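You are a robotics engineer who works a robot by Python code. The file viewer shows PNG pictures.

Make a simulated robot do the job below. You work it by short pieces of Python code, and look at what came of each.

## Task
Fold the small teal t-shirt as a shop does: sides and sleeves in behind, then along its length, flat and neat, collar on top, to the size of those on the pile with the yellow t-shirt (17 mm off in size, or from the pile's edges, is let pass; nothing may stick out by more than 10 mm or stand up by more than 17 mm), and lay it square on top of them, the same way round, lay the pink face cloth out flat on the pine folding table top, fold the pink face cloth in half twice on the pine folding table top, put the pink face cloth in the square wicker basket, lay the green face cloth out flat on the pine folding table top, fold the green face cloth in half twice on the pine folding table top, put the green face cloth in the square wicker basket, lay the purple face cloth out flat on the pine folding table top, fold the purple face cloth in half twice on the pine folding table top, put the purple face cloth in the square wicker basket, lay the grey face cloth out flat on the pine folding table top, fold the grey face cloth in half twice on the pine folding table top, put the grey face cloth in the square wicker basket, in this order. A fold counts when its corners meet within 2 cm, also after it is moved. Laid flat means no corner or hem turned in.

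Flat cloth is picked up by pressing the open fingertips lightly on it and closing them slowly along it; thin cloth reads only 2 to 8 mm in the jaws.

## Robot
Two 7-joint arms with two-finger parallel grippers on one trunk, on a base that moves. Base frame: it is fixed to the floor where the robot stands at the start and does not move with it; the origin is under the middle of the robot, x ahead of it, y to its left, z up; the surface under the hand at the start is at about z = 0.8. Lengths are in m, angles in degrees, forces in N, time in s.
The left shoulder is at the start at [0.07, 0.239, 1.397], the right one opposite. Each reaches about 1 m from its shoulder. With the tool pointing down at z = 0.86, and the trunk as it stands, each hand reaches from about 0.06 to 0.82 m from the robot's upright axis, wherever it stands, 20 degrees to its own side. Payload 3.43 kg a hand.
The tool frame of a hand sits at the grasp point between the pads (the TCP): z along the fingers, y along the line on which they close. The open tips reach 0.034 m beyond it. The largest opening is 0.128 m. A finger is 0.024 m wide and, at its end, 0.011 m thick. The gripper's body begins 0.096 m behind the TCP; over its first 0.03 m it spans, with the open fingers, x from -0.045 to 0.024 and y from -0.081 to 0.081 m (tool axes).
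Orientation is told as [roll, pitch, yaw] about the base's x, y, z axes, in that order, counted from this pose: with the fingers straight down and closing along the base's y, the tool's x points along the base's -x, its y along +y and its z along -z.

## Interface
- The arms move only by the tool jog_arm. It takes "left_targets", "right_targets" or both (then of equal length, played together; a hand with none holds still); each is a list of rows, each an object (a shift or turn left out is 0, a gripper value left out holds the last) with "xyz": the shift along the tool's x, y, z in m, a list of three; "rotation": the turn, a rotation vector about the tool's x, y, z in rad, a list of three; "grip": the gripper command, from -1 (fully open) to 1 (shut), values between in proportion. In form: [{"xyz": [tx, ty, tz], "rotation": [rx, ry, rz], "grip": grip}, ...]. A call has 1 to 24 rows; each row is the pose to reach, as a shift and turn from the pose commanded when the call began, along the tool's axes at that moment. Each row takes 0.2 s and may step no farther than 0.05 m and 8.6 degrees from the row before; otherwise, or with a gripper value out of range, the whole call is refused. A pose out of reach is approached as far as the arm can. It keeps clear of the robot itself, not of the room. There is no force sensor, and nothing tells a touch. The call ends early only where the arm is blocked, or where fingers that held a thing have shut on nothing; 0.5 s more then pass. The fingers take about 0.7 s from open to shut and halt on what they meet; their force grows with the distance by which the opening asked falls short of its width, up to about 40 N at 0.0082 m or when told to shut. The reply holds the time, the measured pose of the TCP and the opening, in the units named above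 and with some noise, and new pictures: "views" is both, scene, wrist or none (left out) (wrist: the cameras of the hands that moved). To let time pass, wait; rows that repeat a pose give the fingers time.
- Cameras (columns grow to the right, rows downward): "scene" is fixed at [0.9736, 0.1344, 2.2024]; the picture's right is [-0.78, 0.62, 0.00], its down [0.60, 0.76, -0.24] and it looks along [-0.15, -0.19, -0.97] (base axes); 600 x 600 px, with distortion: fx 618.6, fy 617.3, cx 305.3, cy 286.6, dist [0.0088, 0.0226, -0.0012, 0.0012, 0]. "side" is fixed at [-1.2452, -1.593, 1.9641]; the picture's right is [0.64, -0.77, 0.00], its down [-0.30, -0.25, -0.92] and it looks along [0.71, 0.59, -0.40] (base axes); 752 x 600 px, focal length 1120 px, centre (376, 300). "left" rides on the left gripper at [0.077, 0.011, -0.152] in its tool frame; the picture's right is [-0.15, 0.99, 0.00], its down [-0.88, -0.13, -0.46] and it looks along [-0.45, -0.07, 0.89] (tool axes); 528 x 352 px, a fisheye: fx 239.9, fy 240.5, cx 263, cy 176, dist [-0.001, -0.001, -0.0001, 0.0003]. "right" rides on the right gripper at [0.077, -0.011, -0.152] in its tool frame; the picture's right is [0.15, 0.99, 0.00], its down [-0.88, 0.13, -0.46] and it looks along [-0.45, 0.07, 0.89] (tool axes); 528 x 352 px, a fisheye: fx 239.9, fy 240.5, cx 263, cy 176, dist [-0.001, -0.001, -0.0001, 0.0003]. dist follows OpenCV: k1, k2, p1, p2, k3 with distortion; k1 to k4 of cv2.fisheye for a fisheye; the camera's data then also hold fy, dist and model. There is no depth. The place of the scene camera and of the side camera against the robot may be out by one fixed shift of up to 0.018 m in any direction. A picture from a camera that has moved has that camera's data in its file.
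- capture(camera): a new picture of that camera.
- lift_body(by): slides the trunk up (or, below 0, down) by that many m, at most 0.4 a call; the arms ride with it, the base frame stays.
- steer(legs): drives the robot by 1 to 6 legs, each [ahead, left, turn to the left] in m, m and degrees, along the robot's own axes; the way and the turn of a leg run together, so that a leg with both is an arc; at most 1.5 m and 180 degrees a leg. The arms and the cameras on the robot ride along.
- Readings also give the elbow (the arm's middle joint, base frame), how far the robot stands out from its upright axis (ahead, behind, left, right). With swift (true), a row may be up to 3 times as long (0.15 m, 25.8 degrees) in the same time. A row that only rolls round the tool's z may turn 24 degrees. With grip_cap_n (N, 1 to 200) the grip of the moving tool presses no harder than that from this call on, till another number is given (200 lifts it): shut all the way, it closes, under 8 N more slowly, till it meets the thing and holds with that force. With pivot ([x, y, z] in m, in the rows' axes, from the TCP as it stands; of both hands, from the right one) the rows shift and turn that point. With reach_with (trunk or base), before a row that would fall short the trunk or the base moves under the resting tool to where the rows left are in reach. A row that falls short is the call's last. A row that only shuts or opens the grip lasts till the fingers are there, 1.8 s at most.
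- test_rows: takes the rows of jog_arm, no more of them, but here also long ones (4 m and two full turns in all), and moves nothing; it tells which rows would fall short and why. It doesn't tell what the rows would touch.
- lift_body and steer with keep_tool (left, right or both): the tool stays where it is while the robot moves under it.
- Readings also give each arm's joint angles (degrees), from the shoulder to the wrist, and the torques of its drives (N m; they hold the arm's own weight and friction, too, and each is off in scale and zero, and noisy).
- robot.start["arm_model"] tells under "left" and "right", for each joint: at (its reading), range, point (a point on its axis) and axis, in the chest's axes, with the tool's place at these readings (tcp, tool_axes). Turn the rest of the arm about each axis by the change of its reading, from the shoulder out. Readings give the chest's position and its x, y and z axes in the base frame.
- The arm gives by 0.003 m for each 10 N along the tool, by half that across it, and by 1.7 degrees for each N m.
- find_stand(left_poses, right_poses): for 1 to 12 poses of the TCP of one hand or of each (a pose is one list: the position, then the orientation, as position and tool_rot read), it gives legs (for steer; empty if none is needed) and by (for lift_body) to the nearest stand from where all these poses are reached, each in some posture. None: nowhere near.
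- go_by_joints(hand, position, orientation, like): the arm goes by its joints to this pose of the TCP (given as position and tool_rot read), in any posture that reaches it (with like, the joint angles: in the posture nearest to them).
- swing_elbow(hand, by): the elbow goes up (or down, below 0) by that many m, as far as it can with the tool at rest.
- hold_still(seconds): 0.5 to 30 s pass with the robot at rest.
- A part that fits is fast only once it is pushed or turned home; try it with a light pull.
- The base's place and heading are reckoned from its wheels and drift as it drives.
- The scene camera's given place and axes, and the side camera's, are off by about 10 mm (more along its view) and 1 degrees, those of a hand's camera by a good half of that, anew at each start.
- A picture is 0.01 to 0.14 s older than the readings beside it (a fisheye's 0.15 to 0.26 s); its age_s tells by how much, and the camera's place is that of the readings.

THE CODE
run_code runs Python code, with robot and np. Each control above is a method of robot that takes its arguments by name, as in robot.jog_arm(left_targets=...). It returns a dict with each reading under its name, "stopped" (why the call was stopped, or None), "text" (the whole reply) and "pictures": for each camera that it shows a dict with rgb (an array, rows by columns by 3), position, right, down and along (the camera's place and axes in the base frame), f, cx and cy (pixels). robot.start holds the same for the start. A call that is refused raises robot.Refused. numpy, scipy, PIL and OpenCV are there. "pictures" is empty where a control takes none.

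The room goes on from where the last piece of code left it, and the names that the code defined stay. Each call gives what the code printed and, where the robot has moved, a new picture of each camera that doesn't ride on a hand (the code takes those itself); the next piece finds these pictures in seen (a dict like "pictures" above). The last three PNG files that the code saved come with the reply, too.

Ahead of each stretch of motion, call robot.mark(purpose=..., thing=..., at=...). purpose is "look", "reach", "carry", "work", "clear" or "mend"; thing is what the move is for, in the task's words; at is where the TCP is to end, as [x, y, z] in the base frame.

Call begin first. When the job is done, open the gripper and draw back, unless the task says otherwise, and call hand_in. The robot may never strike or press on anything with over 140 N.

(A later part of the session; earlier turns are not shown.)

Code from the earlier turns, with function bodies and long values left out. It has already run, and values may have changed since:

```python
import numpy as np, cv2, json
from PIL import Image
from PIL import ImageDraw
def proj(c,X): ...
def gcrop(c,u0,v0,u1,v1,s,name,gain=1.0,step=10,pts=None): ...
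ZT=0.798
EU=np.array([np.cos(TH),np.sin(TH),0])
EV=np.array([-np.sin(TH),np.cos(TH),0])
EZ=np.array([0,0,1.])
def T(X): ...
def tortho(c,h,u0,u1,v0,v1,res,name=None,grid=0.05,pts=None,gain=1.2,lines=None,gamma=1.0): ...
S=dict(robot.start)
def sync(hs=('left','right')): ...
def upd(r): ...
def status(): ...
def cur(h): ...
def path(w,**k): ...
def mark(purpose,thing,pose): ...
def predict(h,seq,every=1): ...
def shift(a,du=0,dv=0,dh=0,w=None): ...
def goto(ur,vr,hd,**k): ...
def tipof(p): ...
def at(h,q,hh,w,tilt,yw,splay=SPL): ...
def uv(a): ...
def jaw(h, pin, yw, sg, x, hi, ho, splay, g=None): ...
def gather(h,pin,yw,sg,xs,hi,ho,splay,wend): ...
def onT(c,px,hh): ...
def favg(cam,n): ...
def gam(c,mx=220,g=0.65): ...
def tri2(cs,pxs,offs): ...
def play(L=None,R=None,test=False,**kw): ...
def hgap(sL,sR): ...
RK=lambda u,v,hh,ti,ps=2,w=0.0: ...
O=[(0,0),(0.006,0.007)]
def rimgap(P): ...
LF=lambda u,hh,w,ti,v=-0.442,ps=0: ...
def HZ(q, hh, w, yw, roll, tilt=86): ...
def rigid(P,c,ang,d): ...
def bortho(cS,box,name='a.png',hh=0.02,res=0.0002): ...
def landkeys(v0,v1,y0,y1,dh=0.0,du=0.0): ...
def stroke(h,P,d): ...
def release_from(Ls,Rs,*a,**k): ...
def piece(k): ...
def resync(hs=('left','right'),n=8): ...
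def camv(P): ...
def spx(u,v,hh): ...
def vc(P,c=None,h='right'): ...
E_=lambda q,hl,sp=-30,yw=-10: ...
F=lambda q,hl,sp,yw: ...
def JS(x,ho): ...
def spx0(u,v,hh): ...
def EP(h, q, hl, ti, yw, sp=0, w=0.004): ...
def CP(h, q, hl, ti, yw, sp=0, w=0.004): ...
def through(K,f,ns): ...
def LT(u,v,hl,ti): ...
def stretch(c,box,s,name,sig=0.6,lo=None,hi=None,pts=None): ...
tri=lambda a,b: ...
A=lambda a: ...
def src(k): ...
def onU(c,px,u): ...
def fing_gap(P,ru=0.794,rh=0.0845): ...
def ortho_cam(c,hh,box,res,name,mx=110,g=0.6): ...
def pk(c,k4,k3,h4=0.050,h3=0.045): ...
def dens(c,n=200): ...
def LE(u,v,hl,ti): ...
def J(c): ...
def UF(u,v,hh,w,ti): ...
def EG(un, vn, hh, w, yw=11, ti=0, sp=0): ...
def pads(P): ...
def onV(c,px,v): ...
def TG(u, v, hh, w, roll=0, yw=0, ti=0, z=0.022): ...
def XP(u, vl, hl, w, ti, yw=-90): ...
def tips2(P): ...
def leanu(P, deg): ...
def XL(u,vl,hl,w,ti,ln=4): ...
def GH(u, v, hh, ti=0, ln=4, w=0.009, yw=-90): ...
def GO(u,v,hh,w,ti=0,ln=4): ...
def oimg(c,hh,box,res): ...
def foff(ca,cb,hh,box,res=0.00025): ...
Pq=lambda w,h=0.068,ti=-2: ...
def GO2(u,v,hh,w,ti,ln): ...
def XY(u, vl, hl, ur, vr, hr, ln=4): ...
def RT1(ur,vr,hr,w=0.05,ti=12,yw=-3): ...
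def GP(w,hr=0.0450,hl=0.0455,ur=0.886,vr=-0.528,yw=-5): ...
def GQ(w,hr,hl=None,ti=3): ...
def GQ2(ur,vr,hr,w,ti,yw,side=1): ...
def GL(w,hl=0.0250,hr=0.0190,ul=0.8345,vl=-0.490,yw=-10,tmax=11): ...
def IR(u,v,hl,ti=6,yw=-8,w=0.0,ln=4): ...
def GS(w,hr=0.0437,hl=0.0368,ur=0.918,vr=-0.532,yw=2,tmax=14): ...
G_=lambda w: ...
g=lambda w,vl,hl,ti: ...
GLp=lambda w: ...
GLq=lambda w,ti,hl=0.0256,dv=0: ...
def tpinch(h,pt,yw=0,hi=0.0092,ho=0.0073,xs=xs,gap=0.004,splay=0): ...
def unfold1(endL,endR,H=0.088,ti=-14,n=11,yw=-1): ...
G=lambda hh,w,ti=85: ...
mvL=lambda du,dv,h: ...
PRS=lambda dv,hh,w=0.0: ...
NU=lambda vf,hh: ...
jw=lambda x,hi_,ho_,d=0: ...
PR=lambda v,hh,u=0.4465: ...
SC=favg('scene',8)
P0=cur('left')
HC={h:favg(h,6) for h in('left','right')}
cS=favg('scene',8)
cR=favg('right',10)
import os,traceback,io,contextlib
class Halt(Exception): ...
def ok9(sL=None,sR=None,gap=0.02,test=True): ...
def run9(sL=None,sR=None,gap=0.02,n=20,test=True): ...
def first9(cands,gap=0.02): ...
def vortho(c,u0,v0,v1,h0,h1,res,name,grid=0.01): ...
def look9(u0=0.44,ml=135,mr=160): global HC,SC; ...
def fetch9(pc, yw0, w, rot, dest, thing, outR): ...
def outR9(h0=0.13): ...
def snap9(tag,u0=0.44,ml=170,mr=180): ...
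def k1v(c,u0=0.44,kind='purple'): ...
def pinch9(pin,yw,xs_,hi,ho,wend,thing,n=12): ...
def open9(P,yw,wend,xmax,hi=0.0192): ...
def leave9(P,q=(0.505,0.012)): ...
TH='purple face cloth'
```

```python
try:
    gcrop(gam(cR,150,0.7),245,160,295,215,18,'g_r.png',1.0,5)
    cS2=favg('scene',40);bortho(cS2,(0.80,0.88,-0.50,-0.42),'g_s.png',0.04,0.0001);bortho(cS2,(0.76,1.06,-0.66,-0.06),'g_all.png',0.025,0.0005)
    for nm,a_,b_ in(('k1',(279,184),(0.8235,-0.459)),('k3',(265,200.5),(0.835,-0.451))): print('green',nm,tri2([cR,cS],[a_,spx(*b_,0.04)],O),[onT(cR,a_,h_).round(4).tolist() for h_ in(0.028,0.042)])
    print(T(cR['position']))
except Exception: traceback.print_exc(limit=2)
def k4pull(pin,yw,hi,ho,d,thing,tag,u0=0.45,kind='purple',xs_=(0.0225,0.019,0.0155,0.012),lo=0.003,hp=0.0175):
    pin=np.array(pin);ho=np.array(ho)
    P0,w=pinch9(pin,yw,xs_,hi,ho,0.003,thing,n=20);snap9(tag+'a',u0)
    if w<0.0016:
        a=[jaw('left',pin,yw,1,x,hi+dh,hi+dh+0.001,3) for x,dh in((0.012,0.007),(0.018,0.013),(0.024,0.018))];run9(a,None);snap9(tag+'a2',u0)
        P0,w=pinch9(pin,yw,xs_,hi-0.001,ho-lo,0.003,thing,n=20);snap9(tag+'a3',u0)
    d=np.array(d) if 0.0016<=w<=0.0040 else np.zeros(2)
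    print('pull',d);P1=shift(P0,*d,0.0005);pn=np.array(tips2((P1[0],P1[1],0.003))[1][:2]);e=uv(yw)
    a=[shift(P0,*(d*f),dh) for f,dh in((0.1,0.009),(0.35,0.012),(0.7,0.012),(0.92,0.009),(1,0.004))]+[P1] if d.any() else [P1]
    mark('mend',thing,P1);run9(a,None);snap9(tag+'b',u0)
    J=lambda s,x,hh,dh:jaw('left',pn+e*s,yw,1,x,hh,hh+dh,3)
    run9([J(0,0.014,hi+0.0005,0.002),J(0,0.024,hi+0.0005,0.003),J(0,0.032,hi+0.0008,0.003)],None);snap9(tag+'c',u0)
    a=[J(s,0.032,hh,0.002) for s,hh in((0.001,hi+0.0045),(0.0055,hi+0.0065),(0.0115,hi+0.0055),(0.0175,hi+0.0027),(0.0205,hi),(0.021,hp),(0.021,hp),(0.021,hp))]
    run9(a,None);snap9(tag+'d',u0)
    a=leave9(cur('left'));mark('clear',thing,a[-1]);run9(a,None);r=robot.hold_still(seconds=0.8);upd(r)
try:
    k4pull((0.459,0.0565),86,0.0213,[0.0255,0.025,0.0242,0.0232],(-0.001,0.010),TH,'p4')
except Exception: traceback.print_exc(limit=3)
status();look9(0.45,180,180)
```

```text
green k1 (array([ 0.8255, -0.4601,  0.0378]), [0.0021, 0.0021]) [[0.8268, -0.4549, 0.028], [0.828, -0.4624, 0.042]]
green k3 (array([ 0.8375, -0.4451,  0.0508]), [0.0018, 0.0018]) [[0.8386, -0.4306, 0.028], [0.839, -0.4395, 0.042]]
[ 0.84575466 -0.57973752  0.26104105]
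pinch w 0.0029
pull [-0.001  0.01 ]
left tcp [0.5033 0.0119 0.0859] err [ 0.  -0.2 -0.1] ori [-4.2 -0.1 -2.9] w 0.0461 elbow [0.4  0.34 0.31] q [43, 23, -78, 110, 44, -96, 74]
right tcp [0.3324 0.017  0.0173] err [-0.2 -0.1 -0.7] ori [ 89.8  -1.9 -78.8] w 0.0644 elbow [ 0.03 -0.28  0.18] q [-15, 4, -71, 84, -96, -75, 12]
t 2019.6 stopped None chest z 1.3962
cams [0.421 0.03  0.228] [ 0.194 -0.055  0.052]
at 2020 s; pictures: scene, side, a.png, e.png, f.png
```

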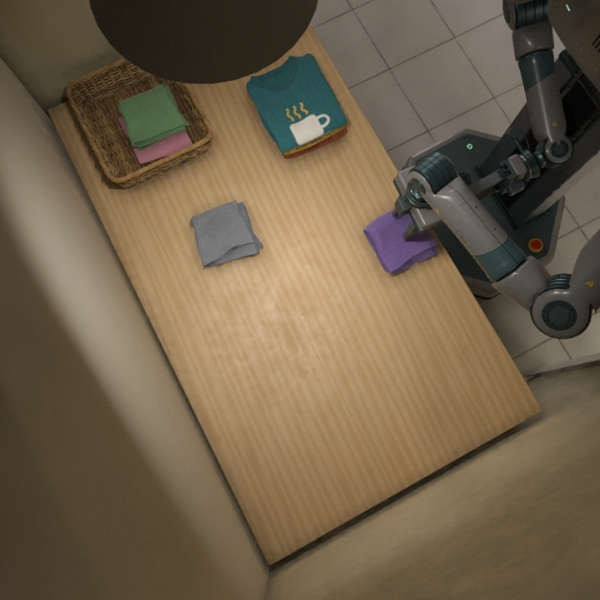

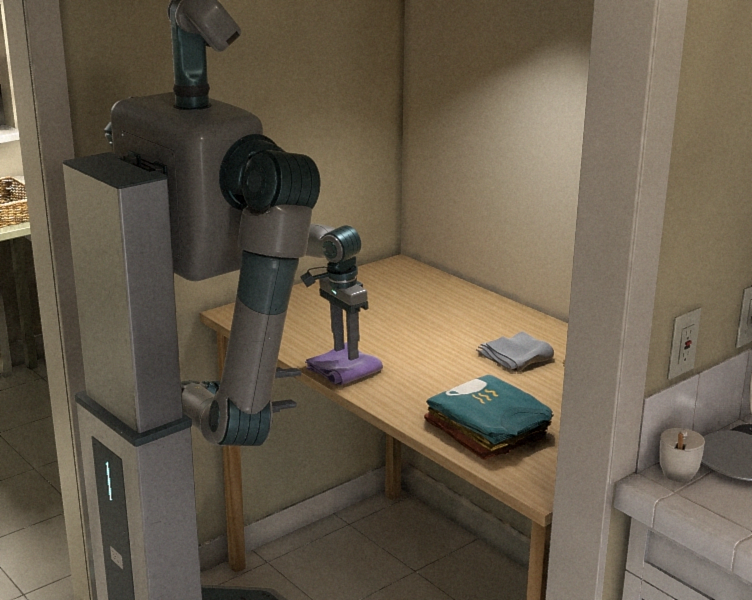

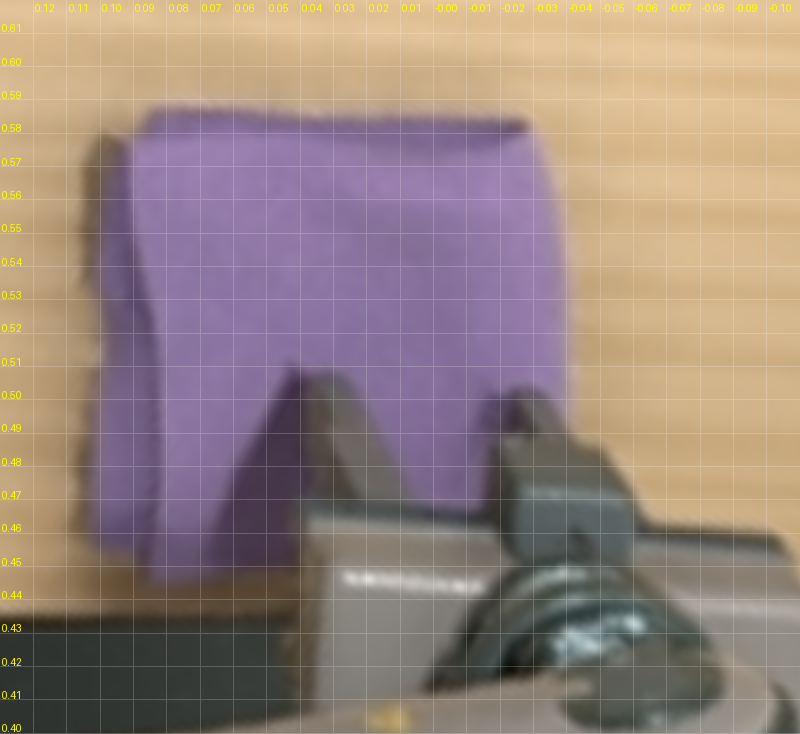

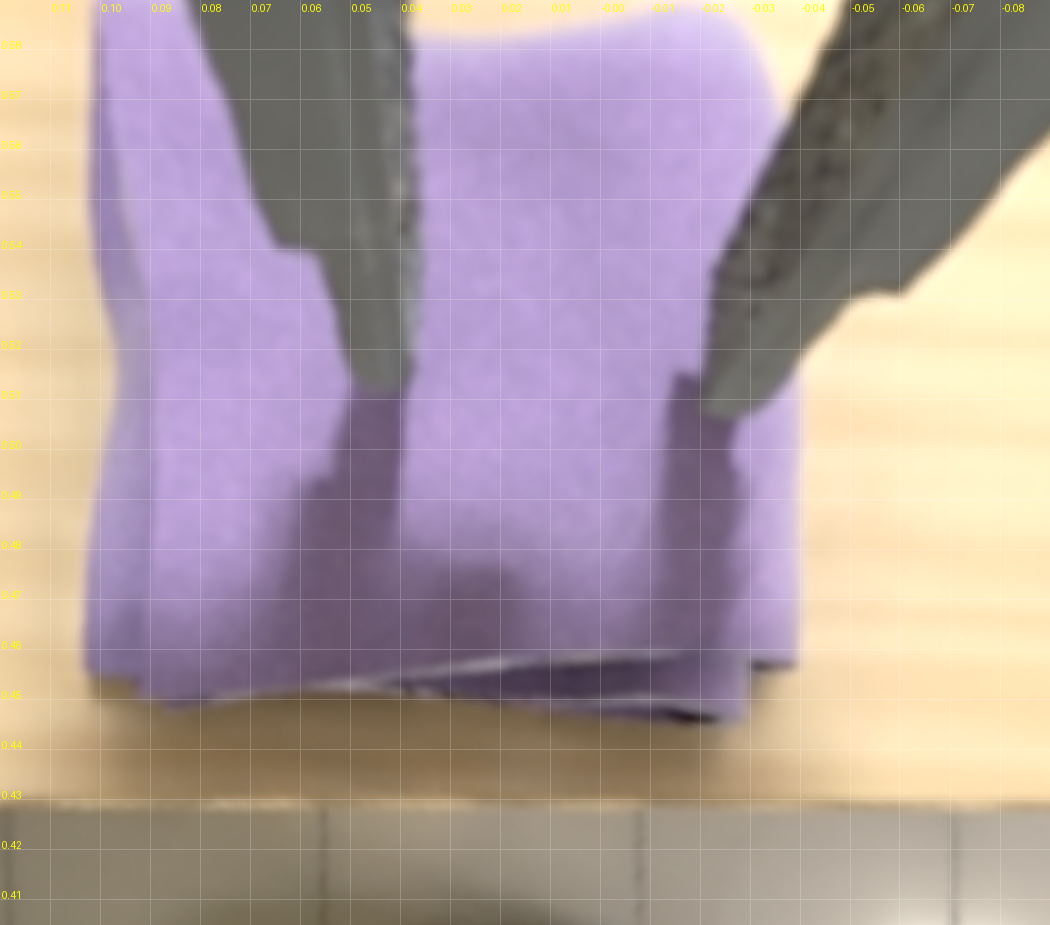

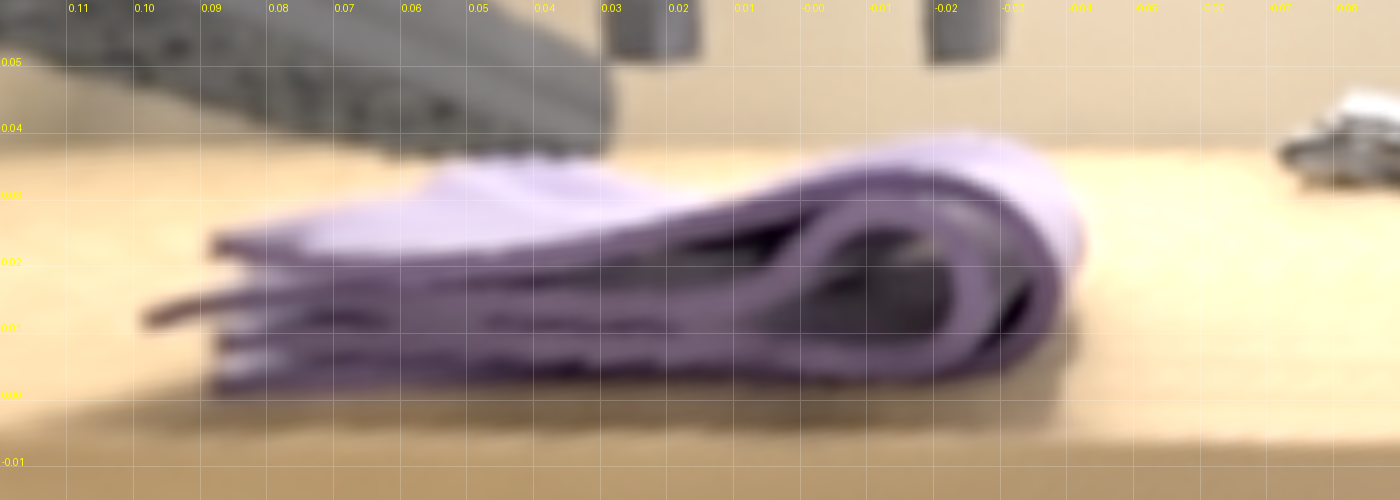

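View /workdir/runs/start0/g_r.png

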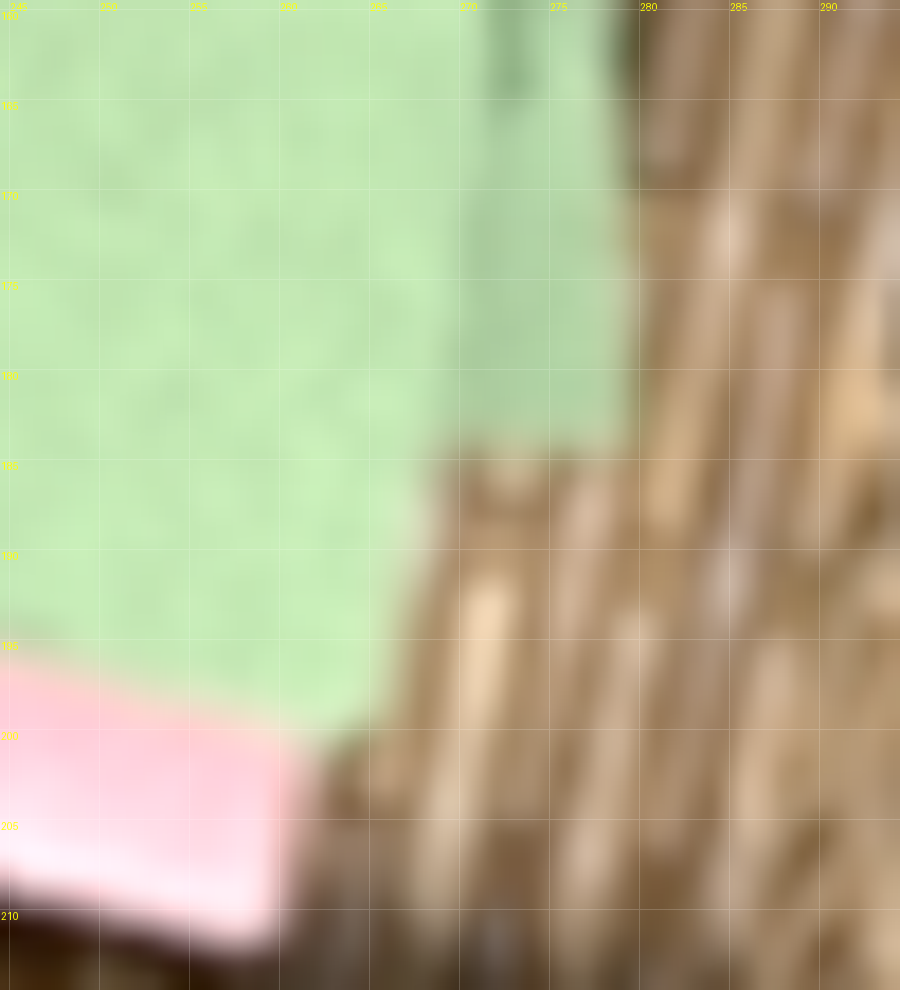

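View /workdir/runs/start0/g_s.png

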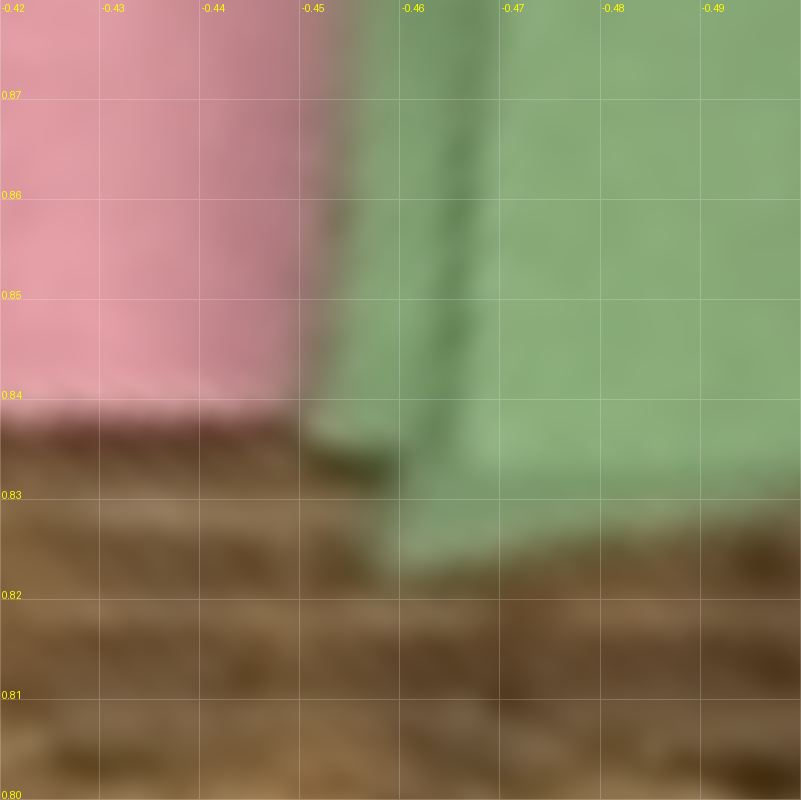

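View /workdir/runs/start0/g_all.png

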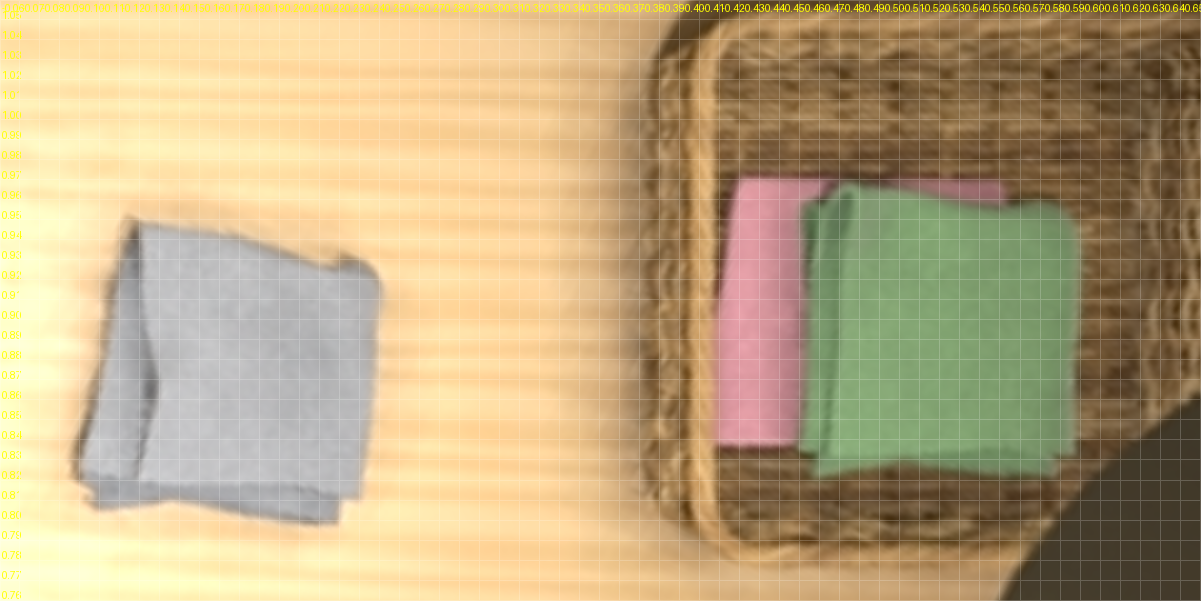

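```python
LP=at('left',(0.60,0.20),0.10,0.044,16,20,-4)
def overhang9(pc,d,rot,thing):
    pc=np.array(pc);P=at('left',pc,0.016,0.018,0,88-rot,3)
    a=path([cur('left'),shift(P,dh=0.028),shift(P,dh=0.012)],step=0.016)+[shift(P,dh=0.005),shift(P,dh=0.001),P]+[rigid(P,pc,rot*t,np.array(d)*t) for t in(0.06,0.2,0.38,0.57,0.76,0.92,1.0)]
    mark('carry',thing,a[-1]);run9(a,None)
def clamp9(vj,tc,thing,tag):
    P0=cur('left');t=tipof(P0)
    sL=[shift(P0,dh=0.005)]+path([shift(P0,dh=0.005),shift(P0,dh=0.025),at('left',(0.495,t[1]+0.035),0.078,0.04,3,80,0),at('left',(0.55,0.17),0.11,0.046,10,50,-3),LP],step=0.035)
    b=path([cur('right'),RK(0.383,vj-0.001,0.010,79,0,0.064),RK(0.4232,vj,0.008,79,0,0.058)],step=0.02)+[RK(0.4232,vj,0.0085,79,0,0.045),RK(0.4232,vj,0.0095,79,0,0.033),RK(0.4232,vj,0.011,78,0,0.026)]
    n=int(np.ceil((78-tc)/7));hc=0.0125+max(0,52-tc)*0.00012;uc=0.425+max(0,52-tc)*0.00012
    b+=[RK(0.4232+(uc-0.4232)*f,vj,0.011+(hc+0.002-0.011)*f,78+(tc-78)*f,0,0.026) for f in np.linspace(0,1,n+1)[1:]]
    b+=[RK(uc,vj,hc+0.001,tc,0,0.019)]+[RK(uc,vj,hc,tc,0,w) for w in(0.014,0.0,0.0)]
    cands=[(sL,[cur('right')]*k+b) for k in(1,4,8)];i=first9(cands,0.025)
    mark('reach',thing,b[-1]);run9(*cands[i],test=False);w=S['right_width'];print('clamp w',w)
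    gcrop(gam(favg('right',6),190,0.7),190,30,330,260,5,tag+'_cr.png',1.0,10);tortho(gam(favg('scene',8),215,0.8),0.016,0.36,0.58,-0.11,0.14,0.0003,tag+'_cs.png',grid=0.01,gain=1.0)
    if not 0.008<=w<=0.0145: raise Halt('clamp')
def hover9(vj,vb,tc,hh,thing,tag):
    K=[(0.433,vj,0.040,tc-2),(0.465,vj-0.015,0.085,(tc+40)/2),(0.54,vj-0.08,0.14,41),(0.66,-0.15,0.19,40)]
    HO=RK(0.935,vb+0.008,hh,41,-8)
    mark('carry',thing,HO);run9(None,path([cur('right')]+[RK(*k,0) for k in K],step=0.028,ang=6),n=25)
    goto(0.21,-0.04,0.85)
    top=max(0.228,hh+0.02)
    run9(None,path([cur('right'),RK(0.885,-0.26,top,40,-3),RK(0.925,-0.43,top+0.002,40,-6),RK(0.935,vb+0.010,top-0.012,41,-8),HO],step=0.035,ang=6),n=25)
    r=robot.hold_still(seconds=0.5);upd(r)
    c=favg('scene',10);bortho(c,(0.78,1.08,-0.66,-0.36),tag+'_hs.png',hh-0.09,0.0004);gcrop(gam(favg('right',6),170,0.7),170,20,420,260,4,tag+'_hr.png',1.0,10)
    c2=dict(c);c2['position']=c['position']-EU*O[1][0]-EV*O[1][1]
    return tortho(gam(c2,165,0.9),hh-0.09,0.88,1.06,-0.62,-0.39,0.0005,None,gain=1.0).astype(float)
def tail9(m):
    m=cv2.morphologyEx(m.astype(np.uint8),cv2.MORPH_OPEN,np.ones((9,9),np.uint8));n,lab,st,_=cv2.connectedComponentsWithStats(m)
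    if n<2: return None
    m=lab==1+np.argmax(st[1:,4]);rr,cc=np.nonzero(m);u_=1.06-rr*0.0005+0.005;v_=-0.39-cc*0.0005;k=v_>v_.max()-0.016
    print('tail px',m.sum(),'v',v_.max().round(3),'u',np.percentile(u_[k],[3,50,97]).round(3));return np.percentile(u_[k],3)+0.008
def land9(vb,uq,hq,hf,du,tfs,thing,tag):
    arc=[(0.012,0.087),(0.035,0.081),(0.062,0.066),(0.086,0.044),(0.099,0.024)];dz=float(np.interp(du,*zip(*arc)));uf=uq-0.104;h1=tipof(cur('right'))[2]
    pts=[(du,max(dz+0.018,h1-hq-0.008)),(du,dz)]+[p for p in arc if p[0]>du+0.008];cands=[]
    for tf in tfs:
        G=lambda a,b,f:RK(uq-a,vb+0.008*(1-f),hq+b,41+(tf-41)*min(1,f*1.6),-8*(1-f))
        s=path([cur('right')]+[G(a,b,(a-du)/(0.104-du)) for a,b in pts]+[RK(uf,vb,hf,tf,0)],step=0.015,ang=4)
        tl=np.array([tf-2,tf-6,tf-12,tf-19.5,tf-27.5,tf-35.5,tf-43.5,tf-50]).clip(4,90)
        rel=[LF(uf+a,hf+b,w,t,vb) for (a,b,w),t in zip(((-.0045,-.0045,.017),(-.009,-.007,.026),(-.016,-.009,.035),(-.025,-.010,.044),(-.034,-.0095,.052),(-.041,-.0065,.058),(-.044,-.001,.062),(-.044,.016,.062)),tl)]+[LF(uf-0.042,hf+0.04,0.06,6,vb)]
        g=min(rimgap(p)[0] for p in s[-4:]+rel);why=ok9(None,s+rel);print('tilt',tf,'rim',g,why)
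        if g>=0.012 and not why: break
    else: raise Halt('landing')
    mark('carry',thing,s[-1]);run9(None,s[:-4],n=25,test=False);bortho(favg('scene',6),(0.78,1.04,-0.64,-0.38),tag+'_l1.png',hq,0.0003)
    run9(None,s[-4:],n=25,test=False);bortho(favg('scene',8),(0.78,1.04,-0.64,-0.38),tag+'_l2.png',hq,0.0003);gcrop(gam(favg('right',6),150,0.7),150,20,380,260,4,tag+'_l2r.png',1.0,10)
    mark('clear',thing,rel[-1]);run9(None,rel,n=25,test=False);r=robot.hold_still(seconds=0.6);upd(r)
    cr=favg('right',14);cs=favg('scene',24);bortho(cs,(0.78,1.02,-0.62,-0.38),tag+'_bs.png',hf-0.005,0.00025)
    gcrop(gam(cr,140,0.7),140,40,340,250,5,tag+'_br.png',1.0,10);tortho(gam(cr,140,0.7),hf-0.005,0.80,0.88,-0.49,-0.40,0.0001,tag+'_bo.png',grid=0.01,gain=1.0);print('cam',T(cr['position']).round(4))
    return cr,cs
def fetchR9(pc,rot,dest,thing):
    pc=np.array(pc);P=RK(pc[0],pc[1],0.016,0,-rot,0.026);t0=tipof(cur('right'))
    cands=[(None,path([cur('right'),shift(cur('right'),0.002,0,0.035),RK(0.86,-0.40,0.17,ti,0,0.045),RK(0.87,-0.25,0.145,ti*0.7,-3,0.03),shift(P,dh=0.06),shift(P,dh=0.018)],step=0.03,ang=6)+[shift(P,dh=0.008),shift(P,dh=0.002),P]) for ti in(14,22)]
    i=first9(cands);mark('reach',thing,P);run9(*cands[i],test=False)
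    d=np.array([dest[0]+0.158,dest[1]+0.002])-pc;n=int(np.ceil(np.linalg.norm(d)/0.021))+1
    ts=(1-np.cos(np.linspace(0,np.pi,n+1)[1:]))/4+np.linspace(0,1,n+1)[1:]/2
    mark('carry',thing,RK(dest[0],dest[1],0.016,0,0));run9(None,[rigid(P,pc,rot*t,d*t) for t in ts])
    goto(0.056,-0.043,1.15)
    e=np.array(dest)-tipof(cur('right'))[:2];print('rest',e.round(4))
    if np.linalg.norm(e)>0.03: raise Halt('base off')
    P=cur('right');b=[shift(P,*(e*t)) for t in(0.5,1.0)] if np.linalg.norm(e)>0.005 else []
    P=b[-1] if b else P;HV=HZ((0.366,0.016),0.0115,0.064,-2,0,79)
    b+=[shift(P,dh=0.005),shift(P,dh=0.016)]+path([shift(P,dh=0.016),shift(P,dh=0.045),RK(0.475,0.025,0.088,25,0,0.045),RK(0.412,0.02,0.082,55,0,0.064),RK(0.365,0.016,0.04,74,-1,0.064),HV],step=0.028,ang=7)
    a=path([cur('left'),at('left',(0.55,0.165),0.105,0.046,10,50,-3),at('left',(0.51,0.075),0.08,0.046,3,80,1),at('left',(0.505,0.014),0.054,0.046,0,86,3)],step=0.03)
    cands=[([cur('left')]*k+a,b) for k in(5,9,13,len(b))];i=first9(cands,0.035);mark('reach',thing,HV);run9(*cands[i],test=False)
    r=robot.hold_still(seconds=0.6);upd(r);sync()
stage=0
try:
    overhang9((0.515,0.053),(-0.053,0.0),0,TH);stage=1;snap9('p5a',0.40)
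    clamp9(0.034,52,TH,'p5');stage=2
    im=hover9(0.034,-0.492,52,0.188,TH,'p5');stage=3
    ut=tail9((im[...,2]>1.18*im[...,1])&(im[...,2]>0.98*im[...,0])&(im[...,2]>45));duP=0.025 if ut is None else float(np.clip(ut-tipof(cur('right'))[0],0.0,0.06));print('tail',ut,'du',duP)
    cRp,cSp=land9(-0.492,0.965,0.061,0.073,duP,(46,42,38),TH,'p5');stage=4
    TH='grey face cloth';fetchR9((0.872,-0.165),5,(0.510,0.029),TH);stage=5
except Exception: traceback.print_exc(limit=3)
print('stage',stage);status();look9(0.45,200,190)
```

```text
clamp w 0.011
base [ 0.2127 -0.0311  0.4526] None
tail px 22812 v -0.43 u [0.931 0.952 0.979]
tail 0.9389550000000001 du 0.003955000000000042
tilt 46 rim 0.017 
cam [ 0.8382 -0.5699  0.2896]
base [ 0.0538 -0.0536  1.3526] None
rest [-0.0005  0.0033]
candidate 0 hand gap 0.021
candidate 1 hand gap 0.031
candidate 2 hand gap 0.031
candidate 3 hand gap 0.031
Traceback (most recent call last):
  File "code995", line 73, in <module>
    TH='grey face cloth';fetchR9((0.872,-0.165),5,(0.510,0.029),TH);stage=5
                         ~~~~~~~^^^^^^^^^^^^^^^^^^^^^^^^^^^^^^^^^^^
  File "code995", line 64, in fetchR9
    cands=[([cur('left')]*k+a,b) for k in(5,9,13,len(b))];i=first9(cands,0.035);mark('reach',thing,HV);run9(*cands[i],test=False)
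                                                            ~~~~~~^^^^^^^^^^^^^
  File "code991", line 28, in first9
    raise Halt('no candidate')
Halt: no candidate
stage 4
left tcp [0.5918 0.1888 0.1326] err [0. 0. 0.] ori [-70.7   9.1 -13.7] w 0.0441 elbow [0.41 0.46 0.43] q [60, 42, -90, 114, 45, -86, 5]
right tcp [0.5105 0.0255 0.0534] err [0. 0. 0.] ori [90.4  0.3 -0.1] w 0.0267 elbow [ 0.3  -0.23  0.21] q [21, -3, -48, 93, 15, -109, -37]
t 2054.8 stopped None chest z 1.3961
cams [0.541 0.24  0.281] [ 0.519 -0.052  0.193]
at 2055 s; pictures: scene, side, a.png, e.png, f.png
```

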